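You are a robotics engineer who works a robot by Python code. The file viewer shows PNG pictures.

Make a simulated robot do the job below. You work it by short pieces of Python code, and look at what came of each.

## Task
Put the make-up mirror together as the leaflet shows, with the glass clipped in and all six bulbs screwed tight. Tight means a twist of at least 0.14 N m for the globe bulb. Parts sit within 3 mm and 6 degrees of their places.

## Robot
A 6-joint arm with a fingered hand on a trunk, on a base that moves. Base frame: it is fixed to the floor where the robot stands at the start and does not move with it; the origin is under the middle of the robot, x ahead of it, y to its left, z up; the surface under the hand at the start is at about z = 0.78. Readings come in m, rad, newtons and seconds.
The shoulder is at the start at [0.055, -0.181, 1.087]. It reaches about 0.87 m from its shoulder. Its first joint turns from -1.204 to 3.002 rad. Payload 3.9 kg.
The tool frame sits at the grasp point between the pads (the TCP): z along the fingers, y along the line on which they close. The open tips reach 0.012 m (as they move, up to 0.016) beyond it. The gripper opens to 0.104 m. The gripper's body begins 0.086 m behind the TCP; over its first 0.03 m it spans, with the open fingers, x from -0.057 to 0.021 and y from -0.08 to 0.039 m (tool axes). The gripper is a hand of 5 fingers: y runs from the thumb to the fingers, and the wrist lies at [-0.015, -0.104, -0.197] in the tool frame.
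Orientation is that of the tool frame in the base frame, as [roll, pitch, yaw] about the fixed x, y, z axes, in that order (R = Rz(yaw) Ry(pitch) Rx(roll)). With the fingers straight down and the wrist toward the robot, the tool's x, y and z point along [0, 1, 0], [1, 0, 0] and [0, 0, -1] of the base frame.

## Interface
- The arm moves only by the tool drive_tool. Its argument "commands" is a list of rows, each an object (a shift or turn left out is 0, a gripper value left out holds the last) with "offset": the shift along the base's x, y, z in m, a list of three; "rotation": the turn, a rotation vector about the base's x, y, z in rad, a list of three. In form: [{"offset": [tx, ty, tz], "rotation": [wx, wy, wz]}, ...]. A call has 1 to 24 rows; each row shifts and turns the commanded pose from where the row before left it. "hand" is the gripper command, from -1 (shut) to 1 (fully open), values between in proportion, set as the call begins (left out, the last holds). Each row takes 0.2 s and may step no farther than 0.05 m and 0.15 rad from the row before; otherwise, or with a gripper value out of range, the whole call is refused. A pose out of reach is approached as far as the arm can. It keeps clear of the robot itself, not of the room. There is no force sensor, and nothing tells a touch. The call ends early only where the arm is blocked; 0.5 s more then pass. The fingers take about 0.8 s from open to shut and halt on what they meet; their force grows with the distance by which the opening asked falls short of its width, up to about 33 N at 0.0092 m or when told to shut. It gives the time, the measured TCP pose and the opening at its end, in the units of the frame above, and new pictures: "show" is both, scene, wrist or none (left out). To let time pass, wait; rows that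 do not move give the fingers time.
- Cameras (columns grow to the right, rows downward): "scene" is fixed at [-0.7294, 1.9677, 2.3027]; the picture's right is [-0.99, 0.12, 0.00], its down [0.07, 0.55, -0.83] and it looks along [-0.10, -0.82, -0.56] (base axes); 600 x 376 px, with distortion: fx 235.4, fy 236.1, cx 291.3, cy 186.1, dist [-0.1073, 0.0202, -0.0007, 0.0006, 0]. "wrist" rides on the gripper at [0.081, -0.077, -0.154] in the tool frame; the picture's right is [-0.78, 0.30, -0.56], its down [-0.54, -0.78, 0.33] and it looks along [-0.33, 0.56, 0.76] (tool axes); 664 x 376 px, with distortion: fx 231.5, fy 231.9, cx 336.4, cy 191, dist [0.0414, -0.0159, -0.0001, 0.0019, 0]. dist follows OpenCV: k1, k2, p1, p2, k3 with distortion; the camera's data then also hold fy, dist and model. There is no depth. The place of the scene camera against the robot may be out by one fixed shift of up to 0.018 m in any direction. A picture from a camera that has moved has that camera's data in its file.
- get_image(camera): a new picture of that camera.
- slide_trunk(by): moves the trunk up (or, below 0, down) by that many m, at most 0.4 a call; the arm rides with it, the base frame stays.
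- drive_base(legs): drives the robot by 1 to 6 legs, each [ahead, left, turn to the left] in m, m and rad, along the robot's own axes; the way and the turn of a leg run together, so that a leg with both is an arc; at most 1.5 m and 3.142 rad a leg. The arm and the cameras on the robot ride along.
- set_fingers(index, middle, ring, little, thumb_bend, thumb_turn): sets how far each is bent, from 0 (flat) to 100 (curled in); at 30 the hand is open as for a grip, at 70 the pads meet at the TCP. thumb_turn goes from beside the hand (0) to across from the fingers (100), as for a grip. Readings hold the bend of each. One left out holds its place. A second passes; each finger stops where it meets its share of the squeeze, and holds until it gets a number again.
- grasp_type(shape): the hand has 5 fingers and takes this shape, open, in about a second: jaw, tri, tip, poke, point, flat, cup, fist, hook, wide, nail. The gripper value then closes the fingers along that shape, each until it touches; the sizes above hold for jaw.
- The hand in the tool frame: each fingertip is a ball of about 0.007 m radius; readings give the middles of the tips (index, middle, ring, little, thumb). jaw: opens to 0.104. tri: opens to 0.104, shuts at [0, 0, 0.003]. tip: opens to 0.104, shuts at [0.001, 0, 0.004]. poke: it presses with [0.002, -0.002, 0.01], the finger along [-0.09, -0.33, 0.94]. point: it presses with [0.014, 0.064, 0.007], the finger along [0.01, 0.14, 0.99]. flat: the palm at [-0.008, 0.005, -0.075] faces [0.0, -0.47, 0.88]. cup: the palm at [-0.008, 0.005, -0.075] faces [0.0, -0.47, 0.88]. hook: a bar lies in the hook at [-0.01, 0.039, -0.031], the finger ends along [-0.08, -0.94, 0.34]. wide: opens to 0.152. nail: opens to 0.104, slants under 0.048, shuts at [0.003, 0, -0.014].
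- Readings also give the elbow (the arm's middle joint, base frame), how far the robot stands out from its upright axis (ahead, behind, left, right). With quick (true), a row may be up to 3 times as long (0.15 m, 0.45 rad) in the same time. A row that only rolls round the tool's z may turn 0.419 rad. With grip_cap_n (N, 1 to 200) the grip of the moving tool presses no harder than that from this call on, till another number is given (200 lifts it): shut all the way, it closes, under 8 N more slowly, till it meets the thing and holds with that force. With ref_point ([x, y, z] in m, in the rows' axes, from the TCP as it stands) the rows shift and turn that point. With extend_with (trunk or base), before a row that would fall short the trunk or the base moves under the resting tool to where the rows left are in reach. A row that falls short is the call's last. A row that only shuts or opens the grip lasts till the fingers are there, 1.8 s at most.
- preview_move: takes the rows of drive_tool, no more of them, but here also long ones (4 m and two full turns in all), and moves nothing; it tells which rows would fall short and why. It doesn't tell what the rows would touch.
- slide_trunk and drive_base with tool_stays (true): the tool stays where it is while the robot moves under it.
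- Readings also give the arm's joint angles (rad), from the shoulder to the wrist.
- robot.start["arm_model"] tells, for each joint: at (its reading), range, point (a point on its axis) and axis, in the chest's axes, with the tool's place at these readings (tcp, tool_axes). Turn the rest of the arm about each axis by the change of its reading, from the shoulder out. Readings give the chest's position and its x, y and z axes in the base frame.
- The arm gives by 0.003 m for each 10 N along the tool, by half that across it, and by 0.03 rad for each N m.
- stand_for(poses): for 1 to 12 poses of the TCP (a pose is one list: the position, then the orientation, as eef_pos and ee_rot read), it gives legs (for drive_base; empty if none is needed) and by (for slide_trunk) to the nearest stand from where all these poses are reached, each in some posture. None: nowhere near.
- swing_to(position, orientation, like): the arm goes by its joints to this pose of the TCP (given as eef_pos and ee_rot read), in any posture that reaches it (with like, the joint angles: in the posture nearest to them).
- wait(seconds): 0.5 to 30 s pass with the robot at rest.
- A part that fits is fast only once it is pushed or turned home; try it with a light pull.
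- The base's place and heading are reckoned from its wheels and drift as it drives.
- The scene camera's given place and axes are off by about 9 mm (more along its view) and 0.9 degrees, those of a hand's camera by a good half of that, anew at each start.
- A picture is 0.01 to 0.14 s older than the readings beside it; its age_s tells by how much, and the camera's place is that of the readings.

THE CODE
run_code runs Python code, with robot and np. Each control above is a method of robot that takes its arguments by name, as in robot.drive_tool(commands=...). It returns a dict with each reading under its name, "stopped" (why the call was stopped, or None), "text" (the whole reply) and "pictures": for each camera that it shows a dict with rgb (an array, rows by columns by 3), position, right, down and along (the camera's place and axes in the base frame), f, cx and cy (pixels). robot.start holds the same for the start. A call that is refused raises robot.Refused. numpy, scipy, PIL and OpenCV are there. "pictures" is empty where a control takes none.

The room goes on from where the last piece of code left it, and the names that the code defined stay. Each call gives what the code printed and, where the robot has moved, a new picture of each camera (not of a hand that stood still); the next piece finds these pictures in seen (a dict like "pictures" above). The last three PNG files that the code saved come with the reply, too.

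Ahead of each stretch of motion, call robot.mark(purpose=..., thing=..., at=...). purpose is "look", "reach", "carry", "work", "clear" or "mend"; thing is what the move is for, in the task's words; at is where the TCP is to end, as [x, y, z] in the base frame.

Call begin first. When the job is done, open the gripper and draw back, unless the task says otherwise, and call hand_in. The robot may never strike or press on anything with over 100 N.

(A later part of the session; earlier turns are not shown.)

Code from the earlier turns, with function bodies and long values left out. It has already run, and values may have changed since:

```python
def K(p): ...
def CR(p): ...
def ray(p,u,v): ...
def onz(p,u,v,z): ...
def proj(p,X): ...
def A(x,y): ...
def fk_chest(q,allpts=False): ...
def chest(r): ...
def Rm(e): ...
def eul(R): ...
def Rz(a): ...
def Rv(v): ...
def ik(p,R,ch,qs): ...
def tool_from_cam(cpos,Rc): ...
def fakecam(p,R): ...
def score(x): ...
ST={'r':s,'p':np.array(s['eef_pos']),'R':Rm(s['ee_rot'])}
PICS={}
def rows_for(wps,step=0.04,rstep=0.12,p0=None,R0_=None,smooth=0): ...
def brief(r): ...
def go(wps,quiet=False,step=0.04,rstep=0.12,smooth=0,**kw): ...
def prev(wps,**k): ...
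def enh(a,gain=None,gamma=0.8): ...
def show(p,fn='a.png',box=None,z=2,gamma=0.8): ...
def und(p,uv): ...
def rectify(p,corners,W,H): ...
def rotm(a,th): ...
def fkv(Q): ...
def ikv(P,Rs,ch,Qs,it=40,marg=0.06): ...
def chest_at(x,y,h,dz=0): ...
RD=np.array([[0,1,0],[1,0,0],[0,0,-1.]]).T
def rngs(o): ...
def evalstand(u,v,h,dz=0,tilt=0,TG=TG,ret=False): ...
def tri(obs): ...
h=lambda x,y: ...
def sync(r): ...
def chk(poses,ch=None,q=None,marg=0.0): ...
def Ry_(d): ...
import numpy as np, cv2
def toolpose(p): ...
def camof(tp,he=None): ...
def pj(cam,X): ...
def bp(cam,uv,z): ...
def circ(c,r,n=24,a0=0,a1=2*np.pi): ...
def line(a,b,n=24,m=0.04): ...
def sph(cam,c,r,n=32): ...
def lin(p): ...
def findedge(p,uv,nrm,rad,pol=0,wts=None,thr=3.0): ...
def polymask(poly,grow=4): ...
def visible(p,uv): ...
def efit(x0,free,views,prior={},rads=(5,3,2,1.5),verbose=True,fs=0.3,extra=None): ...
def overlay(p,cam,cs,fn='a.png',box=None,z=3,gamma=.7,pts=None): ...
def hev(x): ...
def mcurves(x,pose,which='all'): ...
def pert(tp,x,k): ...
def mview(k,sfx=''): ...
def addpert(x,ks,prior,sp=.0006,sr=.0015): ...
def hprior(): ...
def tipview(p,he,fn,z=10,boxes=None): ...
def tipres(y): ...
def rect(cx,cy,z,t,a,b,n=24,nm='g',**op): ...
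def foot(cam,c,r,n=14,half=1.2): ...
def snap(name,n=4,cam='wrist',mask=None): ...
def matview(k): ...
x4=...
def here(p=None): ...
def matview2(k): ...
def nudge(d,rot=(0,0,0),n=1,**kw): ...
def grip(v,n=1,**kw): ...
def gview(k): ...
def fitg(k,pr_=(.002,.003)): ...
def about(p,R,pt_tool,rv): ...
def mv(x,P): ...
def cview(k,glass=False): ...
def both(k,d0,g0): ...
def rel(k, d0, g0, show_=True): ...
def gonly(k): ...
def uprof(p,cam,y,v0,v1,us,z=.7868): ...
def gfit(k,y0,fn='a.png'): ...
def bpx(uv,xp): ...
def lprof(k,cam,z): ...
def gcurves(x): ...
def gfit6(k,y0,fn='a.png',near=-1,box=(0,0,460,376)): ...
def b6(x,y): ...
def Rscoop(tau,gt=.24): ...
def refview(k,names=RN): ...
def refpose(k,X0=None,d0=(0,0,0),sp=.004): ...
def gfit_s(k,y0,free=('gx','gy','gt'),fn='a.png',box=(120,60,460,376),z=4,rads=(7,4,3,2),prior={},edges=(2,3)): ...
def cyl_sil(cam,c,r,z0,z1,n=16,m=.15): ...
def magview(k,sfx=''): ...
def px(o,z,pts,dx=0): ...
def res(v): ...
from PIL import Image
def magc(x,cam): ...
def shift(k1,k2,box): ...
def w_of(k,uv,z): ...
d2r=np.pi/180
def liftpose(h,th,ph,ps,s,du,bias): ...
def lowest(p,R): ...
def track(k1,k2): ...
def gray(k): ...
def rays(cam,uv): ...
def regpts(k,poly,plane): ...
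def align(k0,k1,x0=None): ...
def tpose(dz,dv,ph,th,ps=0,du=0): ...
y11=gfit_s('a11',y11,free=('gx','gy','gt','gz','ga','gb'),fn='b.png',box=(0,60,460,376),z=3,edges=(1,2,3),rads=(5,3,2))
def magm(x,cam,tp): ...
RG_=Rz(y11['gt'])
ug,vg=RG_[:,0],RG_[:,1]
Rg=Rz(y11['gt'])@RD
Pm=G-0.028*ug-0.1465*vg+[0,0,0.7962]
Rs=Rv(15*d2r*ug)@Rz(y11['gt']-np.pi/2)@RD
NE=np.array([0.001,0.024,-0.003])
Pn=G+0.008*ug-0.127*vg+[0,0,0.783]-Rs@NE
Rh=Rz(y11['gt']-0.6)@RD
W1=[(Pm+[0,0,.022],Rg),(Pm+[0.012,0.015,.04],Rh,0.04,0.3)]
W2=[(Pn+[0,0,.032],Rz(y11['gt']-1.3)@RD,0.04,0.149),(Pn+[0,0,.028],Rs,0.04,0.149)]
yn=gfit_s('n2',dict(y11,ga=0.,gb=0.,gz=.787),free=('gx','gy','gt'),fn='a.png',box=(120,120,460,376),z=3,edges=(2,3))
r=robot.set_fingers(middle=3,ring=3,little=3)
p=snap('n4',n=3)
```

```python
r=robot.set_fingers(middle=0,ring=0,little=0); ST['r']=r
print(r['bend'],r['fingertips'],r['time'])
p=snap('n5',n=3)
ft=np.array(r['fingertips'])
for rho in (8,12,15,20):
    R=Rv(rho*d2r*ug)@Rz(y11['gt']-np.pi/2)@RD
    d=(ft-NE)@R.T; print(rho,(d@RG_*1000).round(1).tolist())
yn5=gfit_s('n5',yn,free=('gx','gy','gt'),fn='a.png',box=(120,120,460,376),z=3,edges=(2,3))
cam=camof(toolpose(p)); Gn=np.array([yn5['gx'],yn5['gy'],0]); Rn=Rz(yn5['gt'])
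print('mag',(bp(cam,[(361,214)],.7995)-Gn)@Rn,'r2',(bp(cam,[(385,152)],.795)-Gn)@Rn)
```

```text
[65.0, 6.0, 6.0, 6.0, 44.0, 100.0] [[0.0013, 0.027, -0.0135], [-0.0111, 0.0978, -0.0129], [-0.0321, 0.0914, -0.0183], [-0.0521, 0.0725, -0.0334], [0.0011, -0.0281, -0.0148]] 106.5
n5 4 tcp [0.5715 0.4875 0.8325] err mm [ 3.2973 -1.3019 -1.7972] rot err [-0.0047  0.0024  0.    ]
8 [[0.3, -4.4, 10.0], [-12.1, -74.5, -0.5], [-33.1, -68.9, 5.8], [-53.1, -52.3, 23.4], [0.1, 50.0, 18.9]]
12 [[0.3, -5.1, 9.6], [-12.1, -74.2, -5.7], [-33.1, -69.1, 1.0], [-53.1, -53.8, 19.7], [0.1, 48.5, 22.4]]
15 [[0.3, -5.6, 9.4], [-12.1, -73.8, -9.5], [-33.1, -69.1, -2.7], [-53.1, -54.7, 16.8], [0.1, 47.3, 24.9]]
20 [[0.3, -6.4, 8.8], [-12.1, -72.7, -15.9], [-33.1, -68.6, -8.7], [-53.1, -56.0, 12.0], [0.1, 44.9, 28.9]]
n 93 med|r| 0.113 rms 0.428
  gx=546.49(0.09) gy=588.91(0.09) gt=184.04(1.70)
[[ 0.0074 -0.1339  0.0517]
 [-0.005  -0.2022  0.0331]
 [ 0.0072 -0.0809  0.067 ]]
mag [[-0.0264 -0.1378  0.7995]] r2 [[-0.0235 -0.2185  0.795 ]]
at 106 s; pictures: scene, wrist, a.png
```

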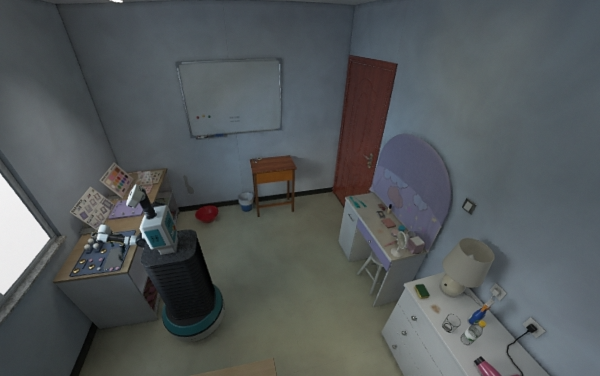

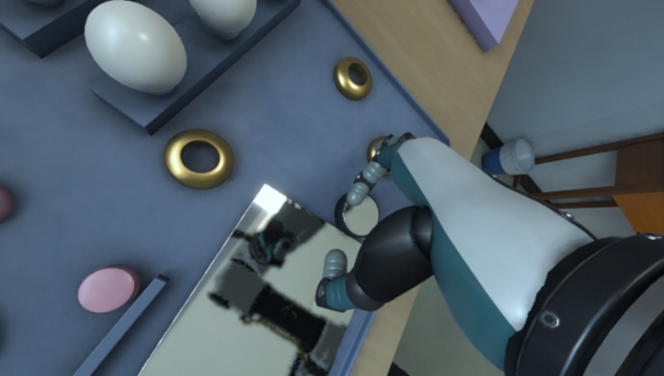

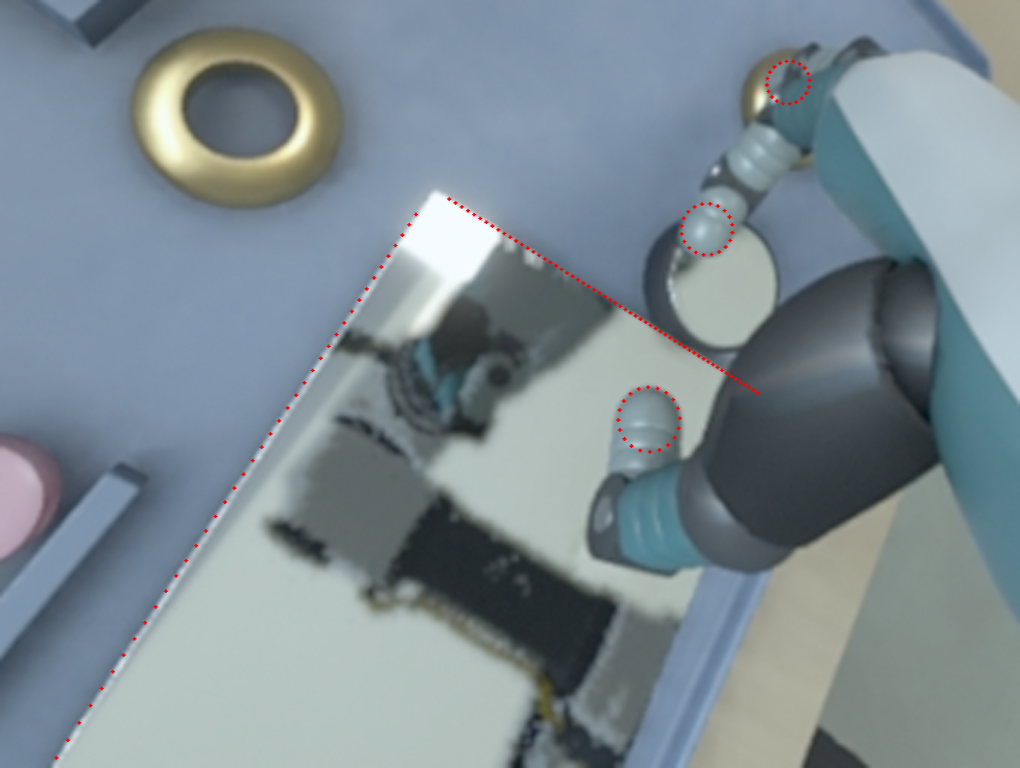

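```python
Gn=np.array([yn5['gx'],yn5['gy'],0]); Rn=Rz(yn5['gt']); un,vn=Rn[:,0],Rn[:,1]
IT=np.array([0.0013,0.027,-0.0136])
def npose(u,v,z,rho=15,yaw=25,pit=0):
    R=Rz(yaw*d2r)@Rv(pit*d2r*vn)@Rv(rho*d2r*un)@Rz(yn5['gt']-np.pi/2)@RD
    return Gn+u*un+v*vn+[0,0,0.783+z]-R@IT,R      # index ball centre, z over the mat
here()
r=go([npose(.012,-.130,.050,15,5),npose(.012,-.130,.048,15,12),npose(.012,-.130,.045,15,19),npose(.012,-.130,.04,15,25)],hand=-0.25,rstep=.149)
print(r['bend'],r['shape'])
if min(r['bend'][1:4])>80:
    r=go([npose(.012,-.130,.022),npose(.012,-.130,.014)])
p=snap('n6',n=3); print(r['fingertips'])
yn6=gfit_s('n6',yn5,free=('gx','gy','gt'),fn='a.png',box=(120,120,460,376),z=3,edges=(2,3))
```

```text
t 107.8 pos [0.5606, 0.4866, 0.8181] rot [-2.881, 0.005, 0.623] gap 0.0401 q [0.494, 0.002, 0.0, 1.532, -0.344, -1.772, 0.958] stopped None
  err mm [-3.2172 -0.0323  1.2485] rad [-0.0039  0.0034  0.0026]
[65.0, 93.0, 95.0, 96.0, 44.0, 100.0] nail
t 108.6 pos [0.5588, 0.4857, 0.7932] rot [-2.877, 0.004, 0.623] gap 0.0382 q [0.463, 0.0, 0.0, 1.492, -0.34, -1.705, 0.984] stopped None
  err mm [-5.0172 -0.9323  2.3485] rad [-0.0001  0.0049  0.0026]
n6 4 tcp [0.5611 0.488  0.791 ] err mm [-2.6958  1.3267  0.1139] rot err [ 0.001   0.0028 -0.0005]
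[[0.0013, 0.027, -0.0135], [-0.009, -0.0031, -0.0463], [-0.0251, -0.0064, -0.0544], [-0.0354, -0.0088, -0.0616], [0.0024, -0.0281, -0.015]]
n 86 med|r| 0.307 rms 0.734
  gx=545.29(0.09) gy=590.01(0.14) gt=182.87(1.66)
[[ 0.0107 -0.1295  0.0099]
 [-0.0072 -0.1152  0.0495]
 [-0.0106 -0.0812  0.0258]]
at 109 s; pictures: scene, wrist, a.png
```

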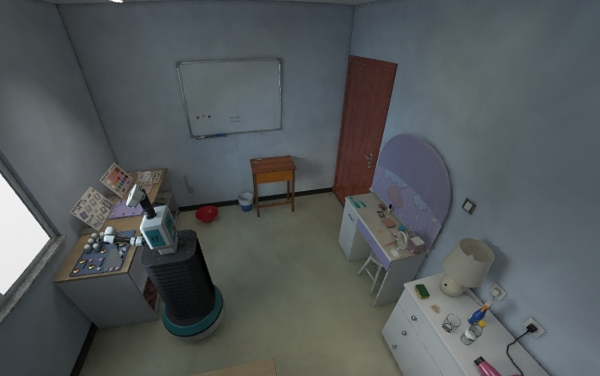

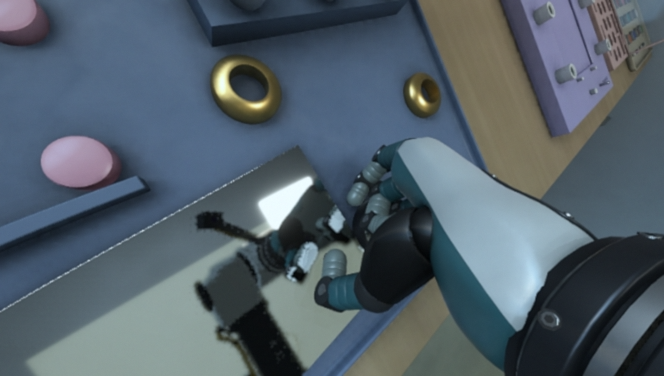

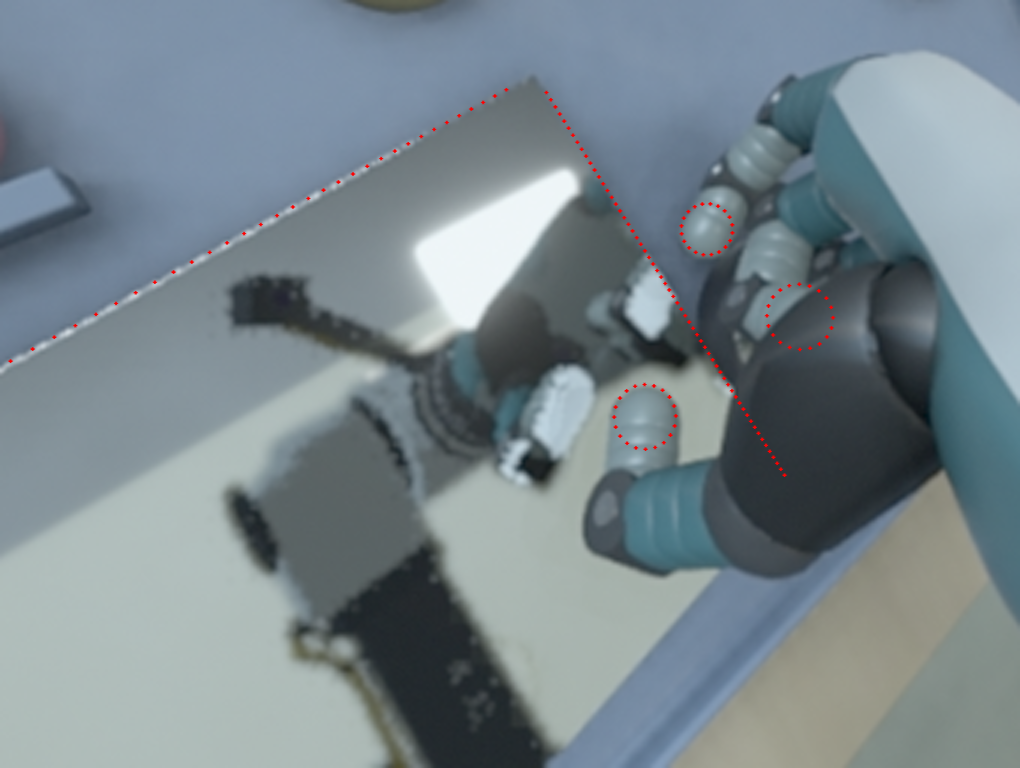

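```python
show(PICS['n6'],'b.png',box=(275,165,385,300),z=8,gamma=.55)
def tipz(k):
    tp=toolpose(PICS[k]); return ((tp[0]+tp[1]@IT-Gn)@Rn*1000-[0,0,783]).round(1)
def tr2(k1,k2,boxes):
    for nm,bx in boxes:
        try: s_,cc=shift(k1,k2,bx); print('  ',nm,s_,cc,end=';')
        except Exception: print('  ',nm,'-',end=';')
    print()
BX=[('index',(345,178,368,208)),('ring3',(210,55,285,125)),('corner',(280,138,315,170)),('refl',(252,190,285,235)),('body',(520,20,600,120))]
last='n6'
for i,dz in enumerate((-.004,-.002,-.002)):
    r=nudge(np.array([0,0,dz])+(0.003*vn if i==0 else 0)); k='n7%d'%i; snap(k,n=2); print(tipz(k),r['fingertips'][0]); tr2(last,k,BX); s_,_=shift('n6',k,BX[0][1]); last=k
    if np.linalg.norm(s_)>0.5: break
```

```text
t 109.2 pos [0.5571, 0.4889, 0.7881] rot [-2.879, 0.004, 0.623] gap 0.0382 q [0.459, -0.007, 0.0, 1.484, -0.349, -1.693, 0.99] stopped None
n70 3 tcp [0.5596 0.4905 0.7869] err mm [-3.6891  0.9262  0.0947] rot err [0.0009 0.0022 0.0003]
[   8.6 -125.4   10. ] [0.0013, 0.027, -0.0135]
   index [0.14 0.04] 0.992;   ring3 [ 4.52 -4.5 ] 0.996;   corner [ 4.79 -2.86] 0.995;   refl [1.03 0.4 ] 0.996;   body [ 3.79 -1.83] 0.991;
t 109.9 pos [0.5575, 0.4902, 0.7862] rot [-2.879, 0.004, 0.623] gap 0.0382 q [0.457, -0.009, 0.0, 1.478, -0.349, -1.688, 0.993] stopped None
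n71 3 tcp [0.5603 0.4901 0.7855] err mm [-2.9318  0.4778  0.6098] rot err [ 0.0007  0.0022 -0.0016]
[   9.2 -126.     8.6] [0.0013, 0.027, -0.0135]
   index [ 0.13 -0.06] 0.997;   ring3 [ 0.88 -1.11] 0.999;   corner [ 1.21 -0.49] 0.995;   refl [0.38 0.26] 0.998;   body [ 1.61 -0.56] 0.997;
t 110.4 pos [0.5583, 0.4907, 0.785] rot [-2.879, 0.003, 0.622] gap 0.0382 q [0.456, -0.009, 0.0, 1.477, -0.349, -1.682, 0.993] stopped None
n72 3 tcp [0.5615 0.4908 0.7842] err mm [-1.8175  1.2297  1.3011] rot err [-0.0007 -0.0004  0.0008]
[  10.5 -125.4    7.3] [0.0013, 0.027, -0.0135]
   index [0.09 0.06] 0.998;   ring3 [-0.17 -0.48] 0.999;   corner [ 0.28 -0.11] 0.999;   refl [0.33 0.19] 0.999;   body [ 0.74 -0.27] 0.999;
at 110 s; pictures: scene, wrist, b.png
```

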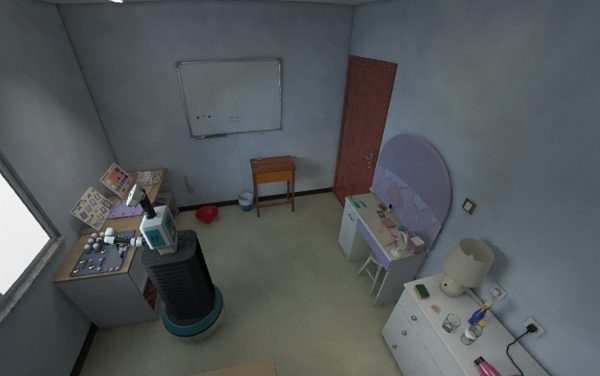

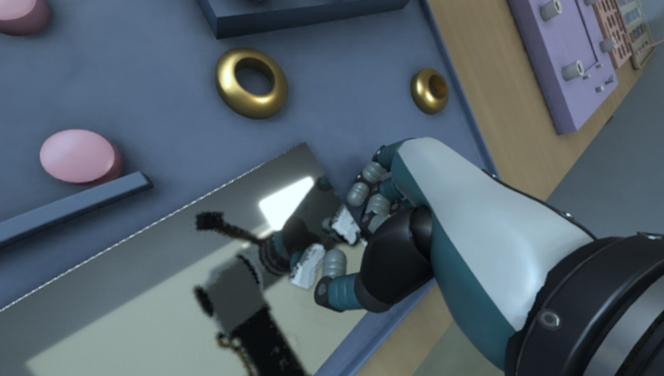

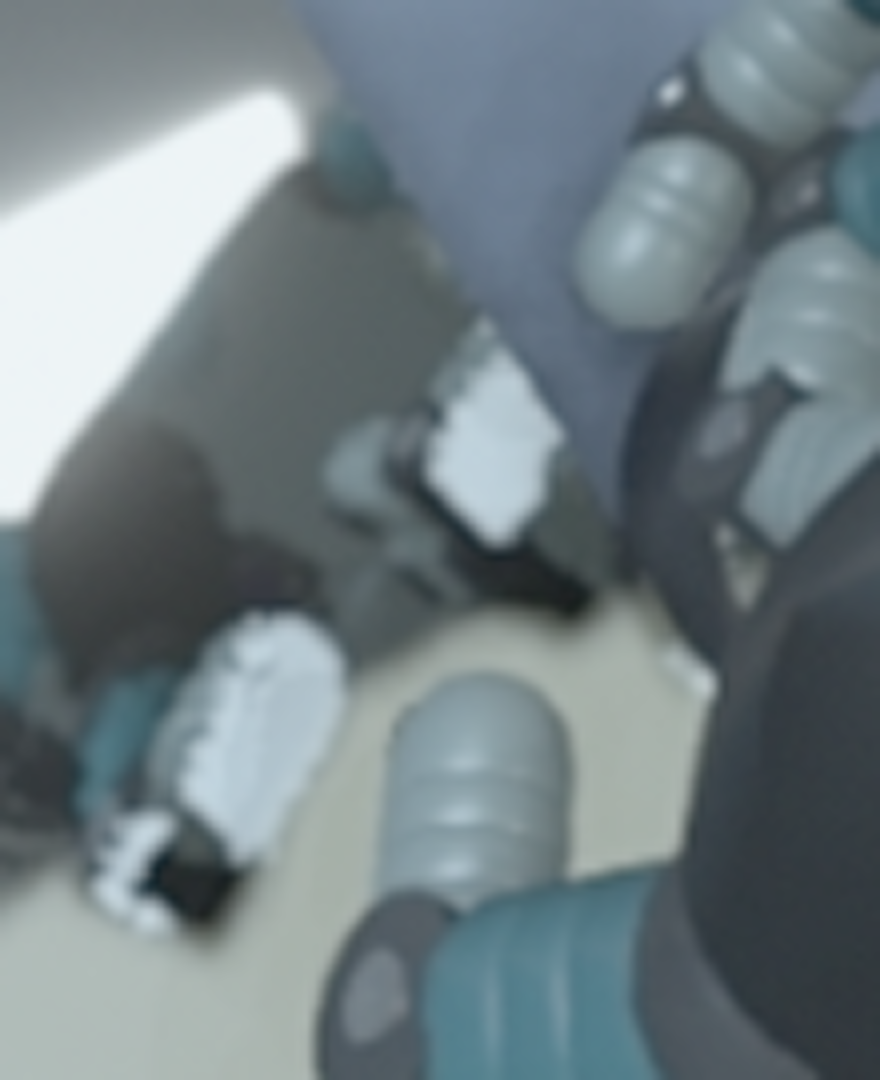

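```python
robot.mark(purpose='work',thing='glass (slide the nail under its edge)',at=(ST['p']+0.010*vn).round(4).tolist())
r=nudge(0.010*vn); snap('n8',n=3); print(tipz('n8'),r['fingertips'][0])
BX=[('index',(345,178,368,208)),('ring3',(215,45,290,120)),('corner',(285,135,320,167)),('refl',(252,190,285,235)),('body',(520,20,600,120)),('mag',(350,222,372,240))]
tr2('n72','n8',BX)
a=np.concatenate([show(PICS[k],'tmp.png',box=(275,135,385,290),z=7,gamma=.5) for k in ['n72','n8']],1); Image.fromarray(a).save('a.png')
```

```text
t 111.0 pos [0.5564, 0.4974, 0.7866] rot [-2.884, 0.006, 0.619] gap 0.0418 q [0.457, -0.031, 0.0, 1.473, -0.377, -1.682, 0.998] stopped None
n8 4 tcp [0.5596 0.4987 0.7853] err mm [-1.8404 -0.7506  2.4506] rot err [-0.0036 -0.0018 -0.0046]
[   9.9 -117.4    8.6] [0.0014, 0.0297, -0.013]
   index [ 0.87 -1.93] 0.968;   ring3 [ 8.28 -1.93] 0.992;   corner [ 5.23 -2.58] 0.994;   refl [-0.35  0.26] 0.998;   body [-1.1  -1.18] 0.989;   mag [ 4.13 32.45] 0.904;
at 111 s; pictures: scene, wrist, tmp.png, a.png
```

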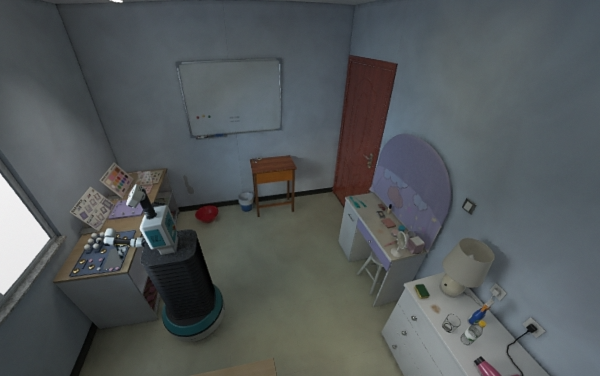

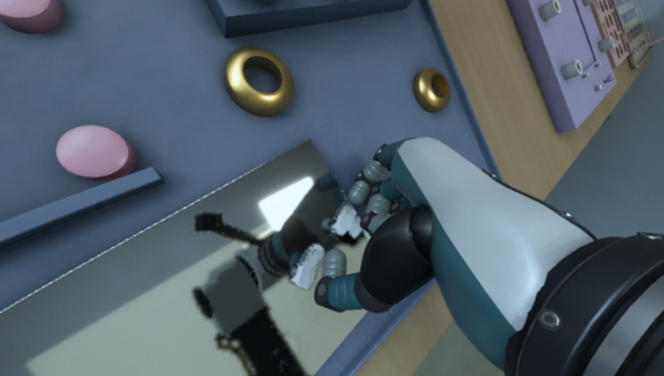

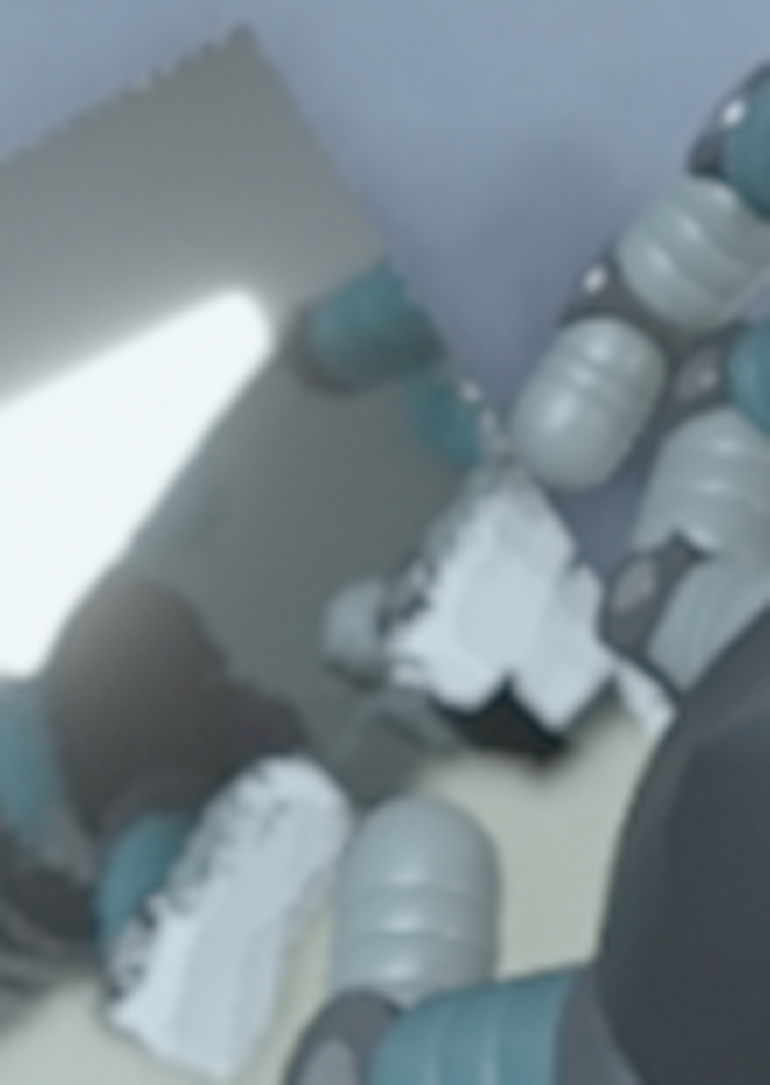

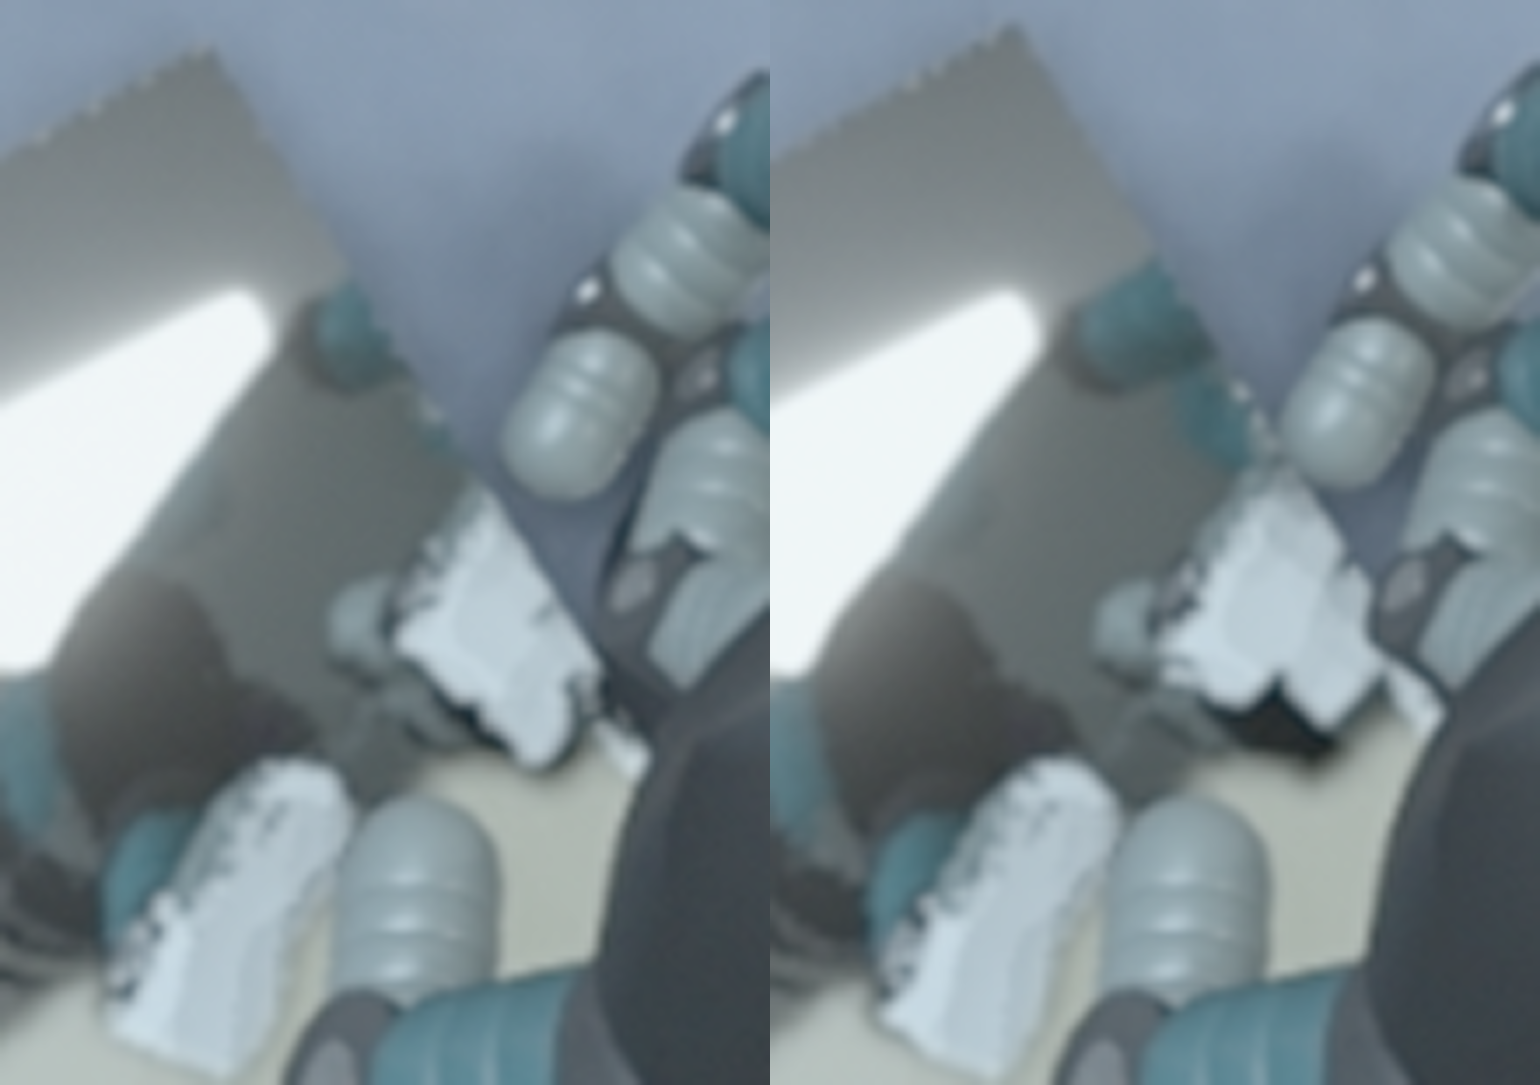

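```python
def regs(k0):
    return {'static':[regpts(k0,[(1010,6),(1200,6),(1215,170),(1130,260)],.80),regpts(k0,[(890,6),(990,6),(1090,270),(1020,330)],.78),regpts(k0,[(860,650),(900,600),(960,680),(880,745),(760,745)],.78)],
     'tray':[regpts(k0,[(425,90),(585,90),(585,245),(425,245)],.79),regpts(k0,[(815,130),(905,130),(905,230),(815,230)],.79),regpts(k0,[(400,6),(820,6),(440,85)],.79),regpts(k0,[(6,400),(70,250),(260,250),(320,360),(6,510)],.792),regpts(k0,[(830,6),(880,6),(1010,330),(960,330)],.79),regpts(k0,[(6,6),(110,6),(110,60),(6,70)],.793),regpts(k0,[(660,740),(820,590),(850,610),(730,745)],.79)]}
REG=regs('n72'); RG_=Rn
TP={'n72':toolpose(PICS['n72'])}
for k,d in [('n71',[0,0,1.]),('n70',[0,0,2.5]),('n6',[0,0,6.5]-3*vn),('n8',8*vn)]: TP[k],_=align('n72',k,np.array(d))
def glassin(k,y0=None,free=('gx','gy','gt')):
    cam=camof(TP[k]); y=efit(dict(y0 or yn6),list(free),[(PICS[k],lambda x:(cam,[(c[0],c[1][:n],c[2][:n],c[3]) if i==3 else (c[0],c[1][-n:],c[2][-n:],c[3]) for i,c,n in ((2,gcurves(x)[0][2],20),(3,gcurves(x)[0][3],60))]))],rads=(5,3,2),verbose=False)
    _,o,R=gcurves(y); ft=np.array(PICS[k]['r']['fingertips'][0])
    print(k,'glass',((o-Gn)@Rn*1000).round(2),round(y['gt'],4),'index in glass frame',((TP[k][0]+TP[k][1]@ft-o)@R*1000).round(2)); return y
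for k in ['n6','n70','n71','n72','n8']: glassin(k)
```

```text
n72 n71 hand (u,v,z) [0.21 0.62 1.08] rot [ 0.1  0.8 -0.4] tray [0.33 0.34] -0.4 rms 0.0115
n72 n70 hand (u,v,z) [0.4  1.35 2.89] rot [-0.6  0.9 -0.8] tray [0.8  1.42] -1.0 rms 0.018
n72 n6 hand (u,v,z) [-0.67 -2.77  7.54] rot [0.4 1.7 0.6] tray [-0.25  0.38] 0.6 rms 0.0342
n72 n8 hand (u,v,z) [0.66 6.83 0.45] rot [-4.2 -0.9 -3.1] tray [0.36 0.69] -1.8 rms 0.0247
n6 glass [ -0.92   1.02 787.  ] 0.1843 index in glass frame [  10.69 -129.2    10.74]
n70 glass [  0.14   2.25 787.  ] 0.1814 index in glass frame [  11.03 -126.3     6.12]
n71 glass [ -0.6    1.31 787.  ] 0.1767 index in glass frame [  12.17 -126.03    4.29]
n72 glass [ -0.94   1.01 787.  ] 0.1773 index in glass frame [  12.24 -126.35    3.23]
n8 glass [ -0.2    1.66 787.  ] 0.1833 index in glass frame [  12.45 -122.46    2.64]
at 111 s; pictures: none, as the robot has not moved
```

```python
r=nudge(0.005*vn); snap('n9',n=3); print(r['fingertips'][0])
tr2('n8','n9',BX[:5])
TP['n9'],_=align('n72','n9',10*vn); glassin('n9')
a=np.concatenate([show(PICS[k],'tmp.png',box=(315,165,385,235),z=10,gamma=.5) for k in ['n8','n9']],1); Image.fromarray(a).save('a.png')
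```

```text
t 111.7 pos [0.5563, 0.5041, 0.7854] rot [-2.881, 0.006, 0.622] gap 0.0406 q [0.456, -0.047, 0.0, 1.475, -0.389, -1.682, 0.998] stopped None
n9 4 tcp [0.5592 0.5046 0.7839] err mm [-1.2897  0.2994  1.0892] rot err [-0.0006 -0.0003 -0.0034]
[0.002, 0.0271, -0.0137]
   index [-0.9   1.34] 0.99;   ring3 [-0.73 -0.35] 0.999;   corner [-0.96  0.14] 0.995;   refl [ 1.16 -1.07] 0.999;   body [ 3.2  -1.34] 0.997;
n72 n9 hand (u,v,z) [ 1.5  14.66 -0.13] rot [-1.2  0.5 -2.1] tray [ 1.95 10.13] -13.9 rms 0.0237
n9 glass [  0.9   -4.52 787.  ] 0.1747 index in glass frame [  12.68 -105.99    3.29]
at 112 s; pictures: scene, wrist, tmp.png, a.png
```

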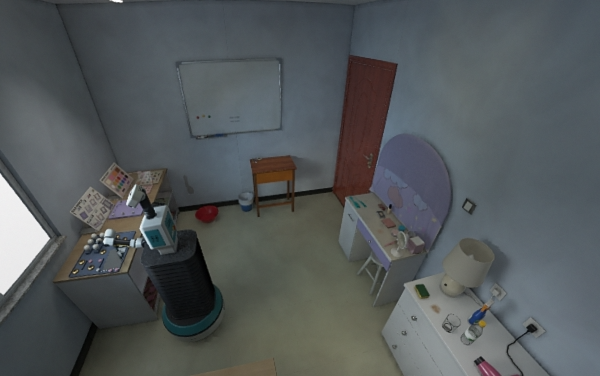

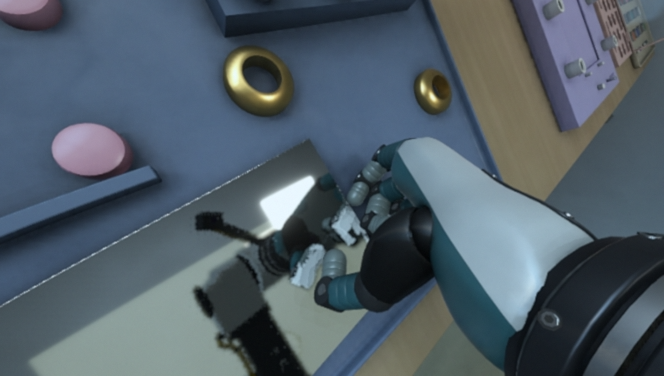

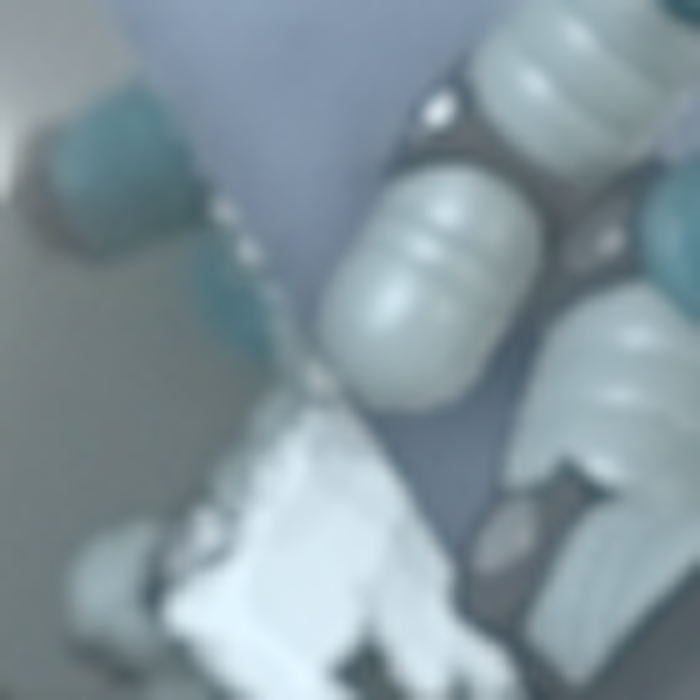

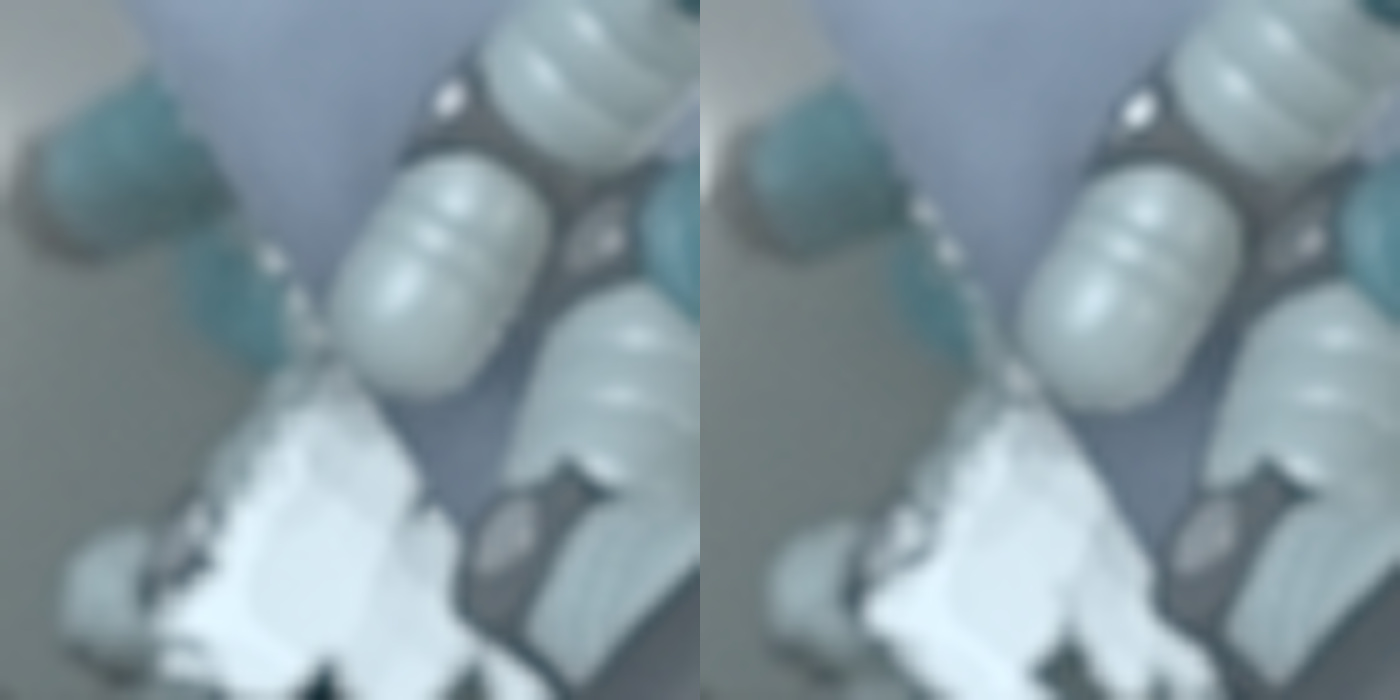

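```python
r=nudge(0.0007*vn+[0,0,.005],n=2); snap('n10',n=3); print(r['fingertips'][0])
tr2('n9','n10',BX[:5])
a=np.concatenate([show(PICS[k],'tmp.png',box=(315,165,385,235),z=10,gamma=.5) for k in ['n9','n10']],1); Image.fromarray(a).save('a.png')
```

```text
t 112.6 pos [0.5549, 0.5058, 0.7907] rot [-2.88, 0.005, 0.622] gap 0.0366 q [0.459, -0.049, 0.0, 1.489, -0.389, -1.7, 0.991] stopped None
n10 4 tcp [0.5578 0.5064 0.7888] err mm [-2.5802  1.4323  0.9411] rot err [ 0.001   0.0012 -0.0002]
[0.0019, 0.0246, -0.0142]
   index [-0.45  1.79] 0.978;   ring3 [1.12 2.02] 0.99;   corner [-1.04  0.32] 0.996;   refl [-0.63 -0.88] 0.992;   body [-3.06  0.98] 0.995;
at 113 s; pictures: scene, wrist, tmp.png, a.png
```

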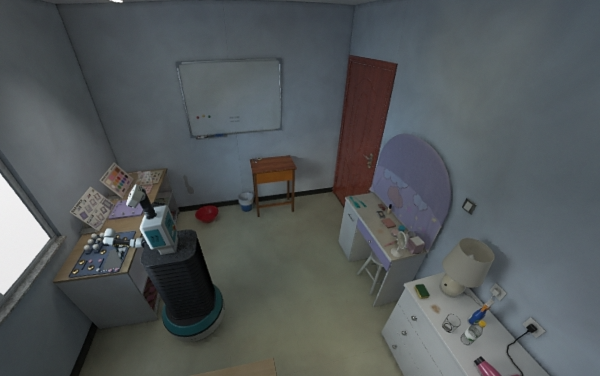

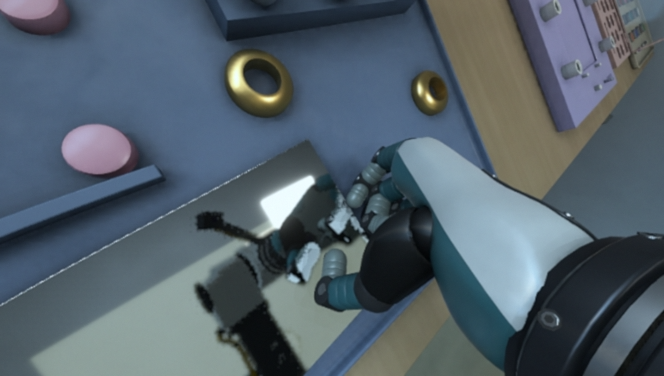

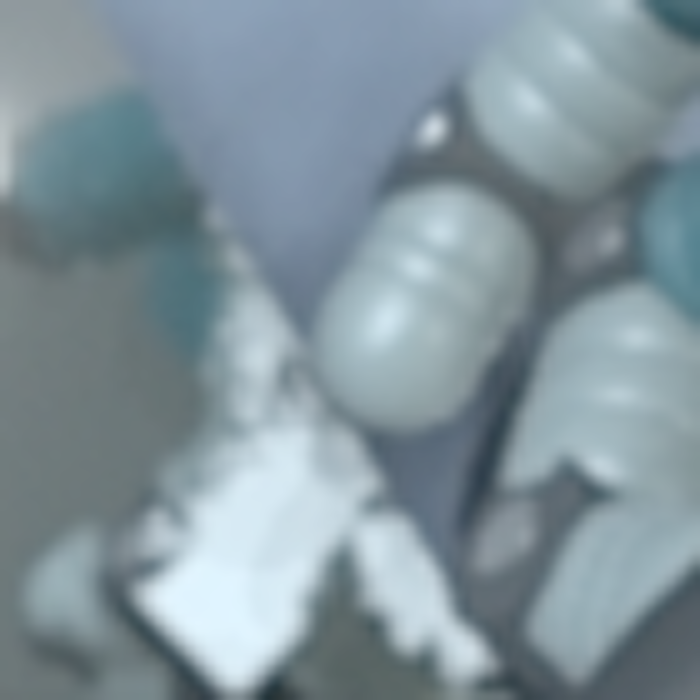

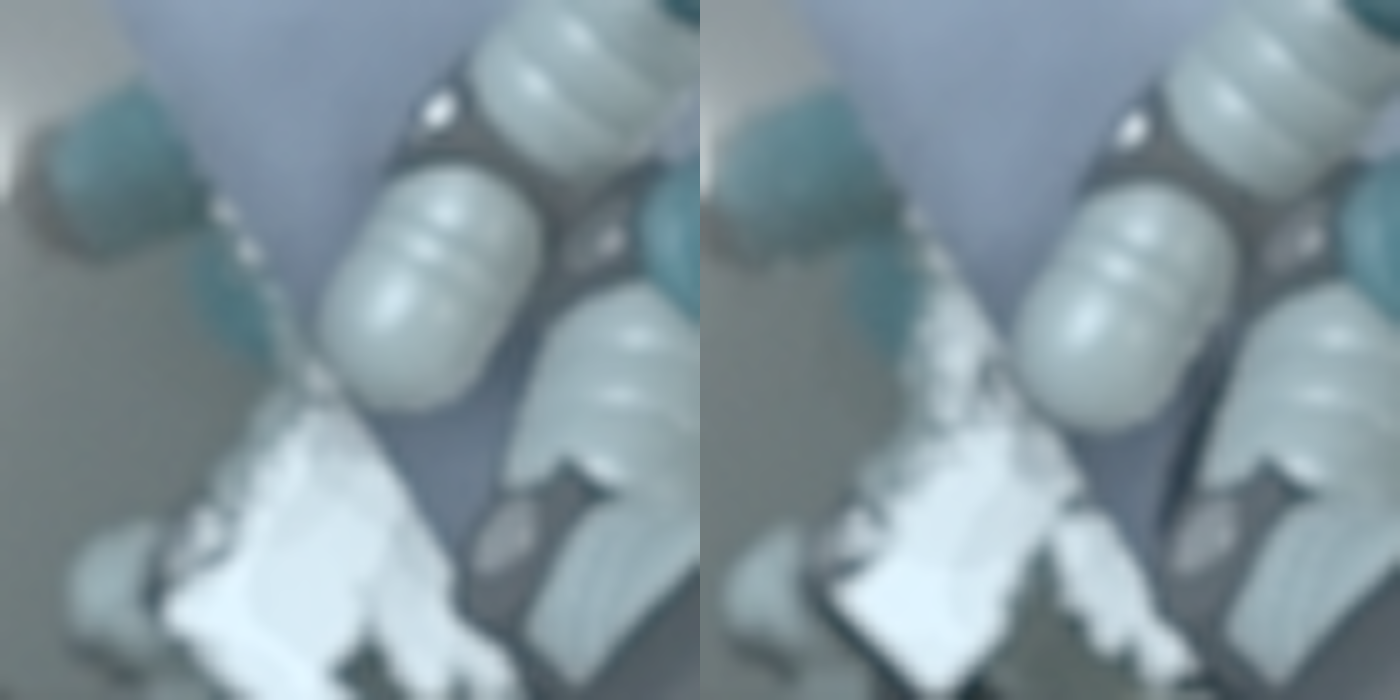

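```python
robot.mark(purpose='mend',thing='tray (draw it back to its place)',at=(ST['p']-0.028*vn+[0,0,-.01]).round(4).tolist())
P10=ST['p'].copy(); R10=ST['R'].copy()
r=go([(P10-0.005*vn,R10),(P10-0.005*vn+[0,0,-.011],R10,0.006)])
snap('n11',n=3); print(r['fingertips'][0]); TP['n11'],_=align('n72','n11',11*vn+[0,0,-2]); 
r=go([(P10-0.029*vn+[0,0,-.011],R10,0.012)])
snap('n12',n=3); print(r['fingertips'][0]); tr2('n11','n12',BX[:5])
a=np.concatenate([show(PICS[k],'tmp.png',box=(315,165,385,235),z=10,gamma=.5) for k in ['n11','n12']],1); Image.fromarray(a).save('a.png')
```

```text
t 113.7 pos [0.5586, 0.4992, 0.7834] rot [-2.889, 0.001, 0.62] gap 0.0386 q [0.456, -0.033, 0.0, 1.466, -0.379, -1.669, 1.002] stopped None
  err mm [-2.71   -0.901   6.5485] rad [-0.0081 -0.0045 -0.0004]
n11 4 tcp [0.5604 0.4995 0.7829] err mm [-0.8951 -0.561   6.0742] rot err [-0.0058 -0.0073 -0.0034]
[0.0018, 0.0269, -0.0148]
n72 n11 hand (u,v,z) [ 1.55  6.8  -2.12] rot [-5.5 -4.2 -2. ] tray [-0.16 -6.16] -15.3 rms 0.1408
t 114.6 pos [0.5619, 0.475, 0.7836] rot [-2.892, -0.002, 0.622] gap 0.0363 q [0.459, 0.026, 0.0, 1.459, -0.319, -1.662, 0.995] stopped None
  err mm [-3.8021 -1.5063  6.7485] rad [-0.0088 -0.0087  0.0016]
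n12 4 tcp [0.5647 0.4765 0.7813] err mm [-0.988  -0.0093  4.4897] rot err [-0.0034 -0.0097 -0.0022]
[0.0023, 0.0242, -0.0156]
   index [-1.36  2.04] 0.993;   ring3 [-34.29  12.11] 0.92;   corner [-24.6   12.55] 0.966;   refl [-1.77  1.89] 0.992;   body [-3.52  5.58] 0.97;
at 115 s; pictures: scene, wrist, tmp.png, a.png
```

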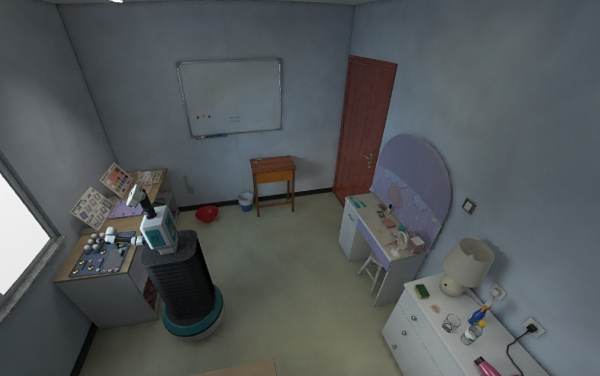

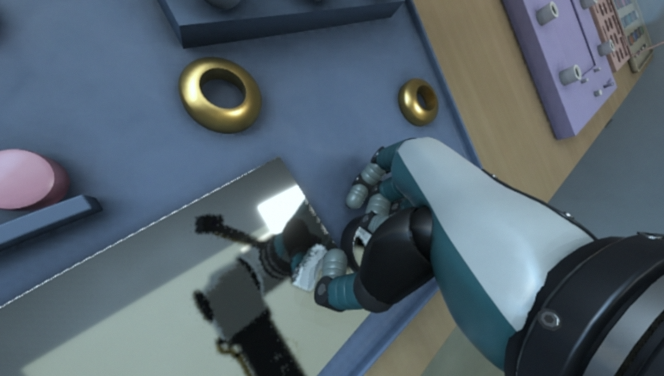

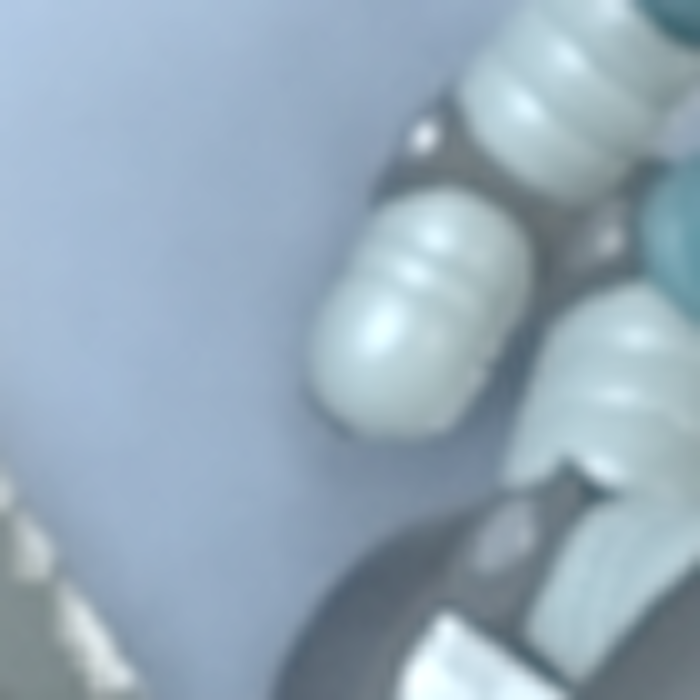

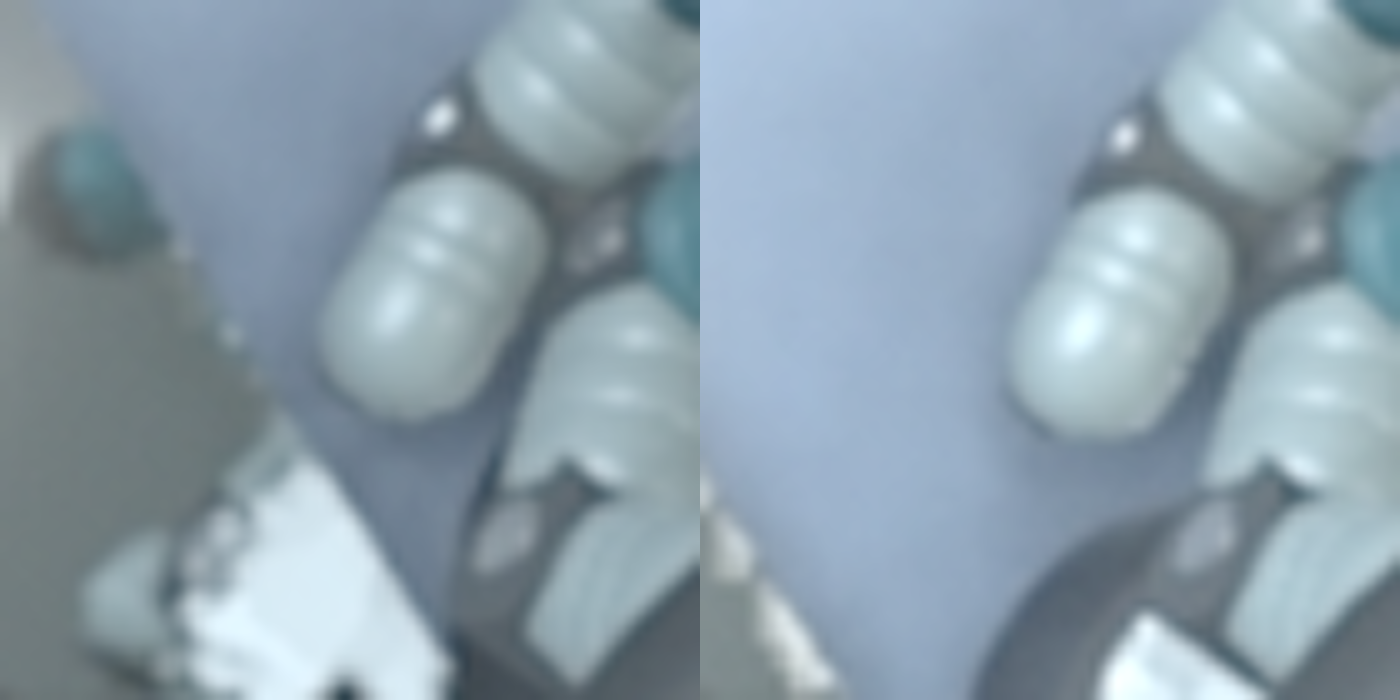

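```python
def ringfit(k,uv,tp=None,z=0.7955,r0=0.0128,verbose=False):
    cam=camof(tp or toolpose(PICS[k])); c=bp(cam,[uv],z)[0]
    y=efit(dict(x=c[0],y=c[1],z=z,r=r0),['x','y','r'],[(PICS[k],lambda x:(cam,[('h',)+circ([x['x'],x['y'],x['z']],x['r'],32)+(dict(),)]))],rads=(4,3,2),verbose=verbose)
    return np.array([y['x'],y['y'],y['r']])
print('r3',ringfit('g1',(290,151)),ringfit('a12',(346,93)),ringfit('n12',(224,88)))
print('r1',ringfit('g1',(364,234)),ringfit('n12',(424,98)))
cam=camof(toolpose(PICS['n10'])); print('c2',bp(cam,[(97,148)],.7948),x4['c2x'],x4['c2y'])
show(PICS['a6'],'a.png',box=(0,30,220,200),z=6,gamma=.55)
```

```text
r3 [0.6721 0.496  0.0122] [0.684  0.5087 0.0124] [0.6817 0.5177 0.013 ]
r1 [0.6413 0.3209 0.0105] [0.6409 0.3385 0.0129]
c2 [[0.6578 0.6171 0.7948]] 0.6431334324513819 0.5938939207558386
at 115 s; pictures: a.png
```

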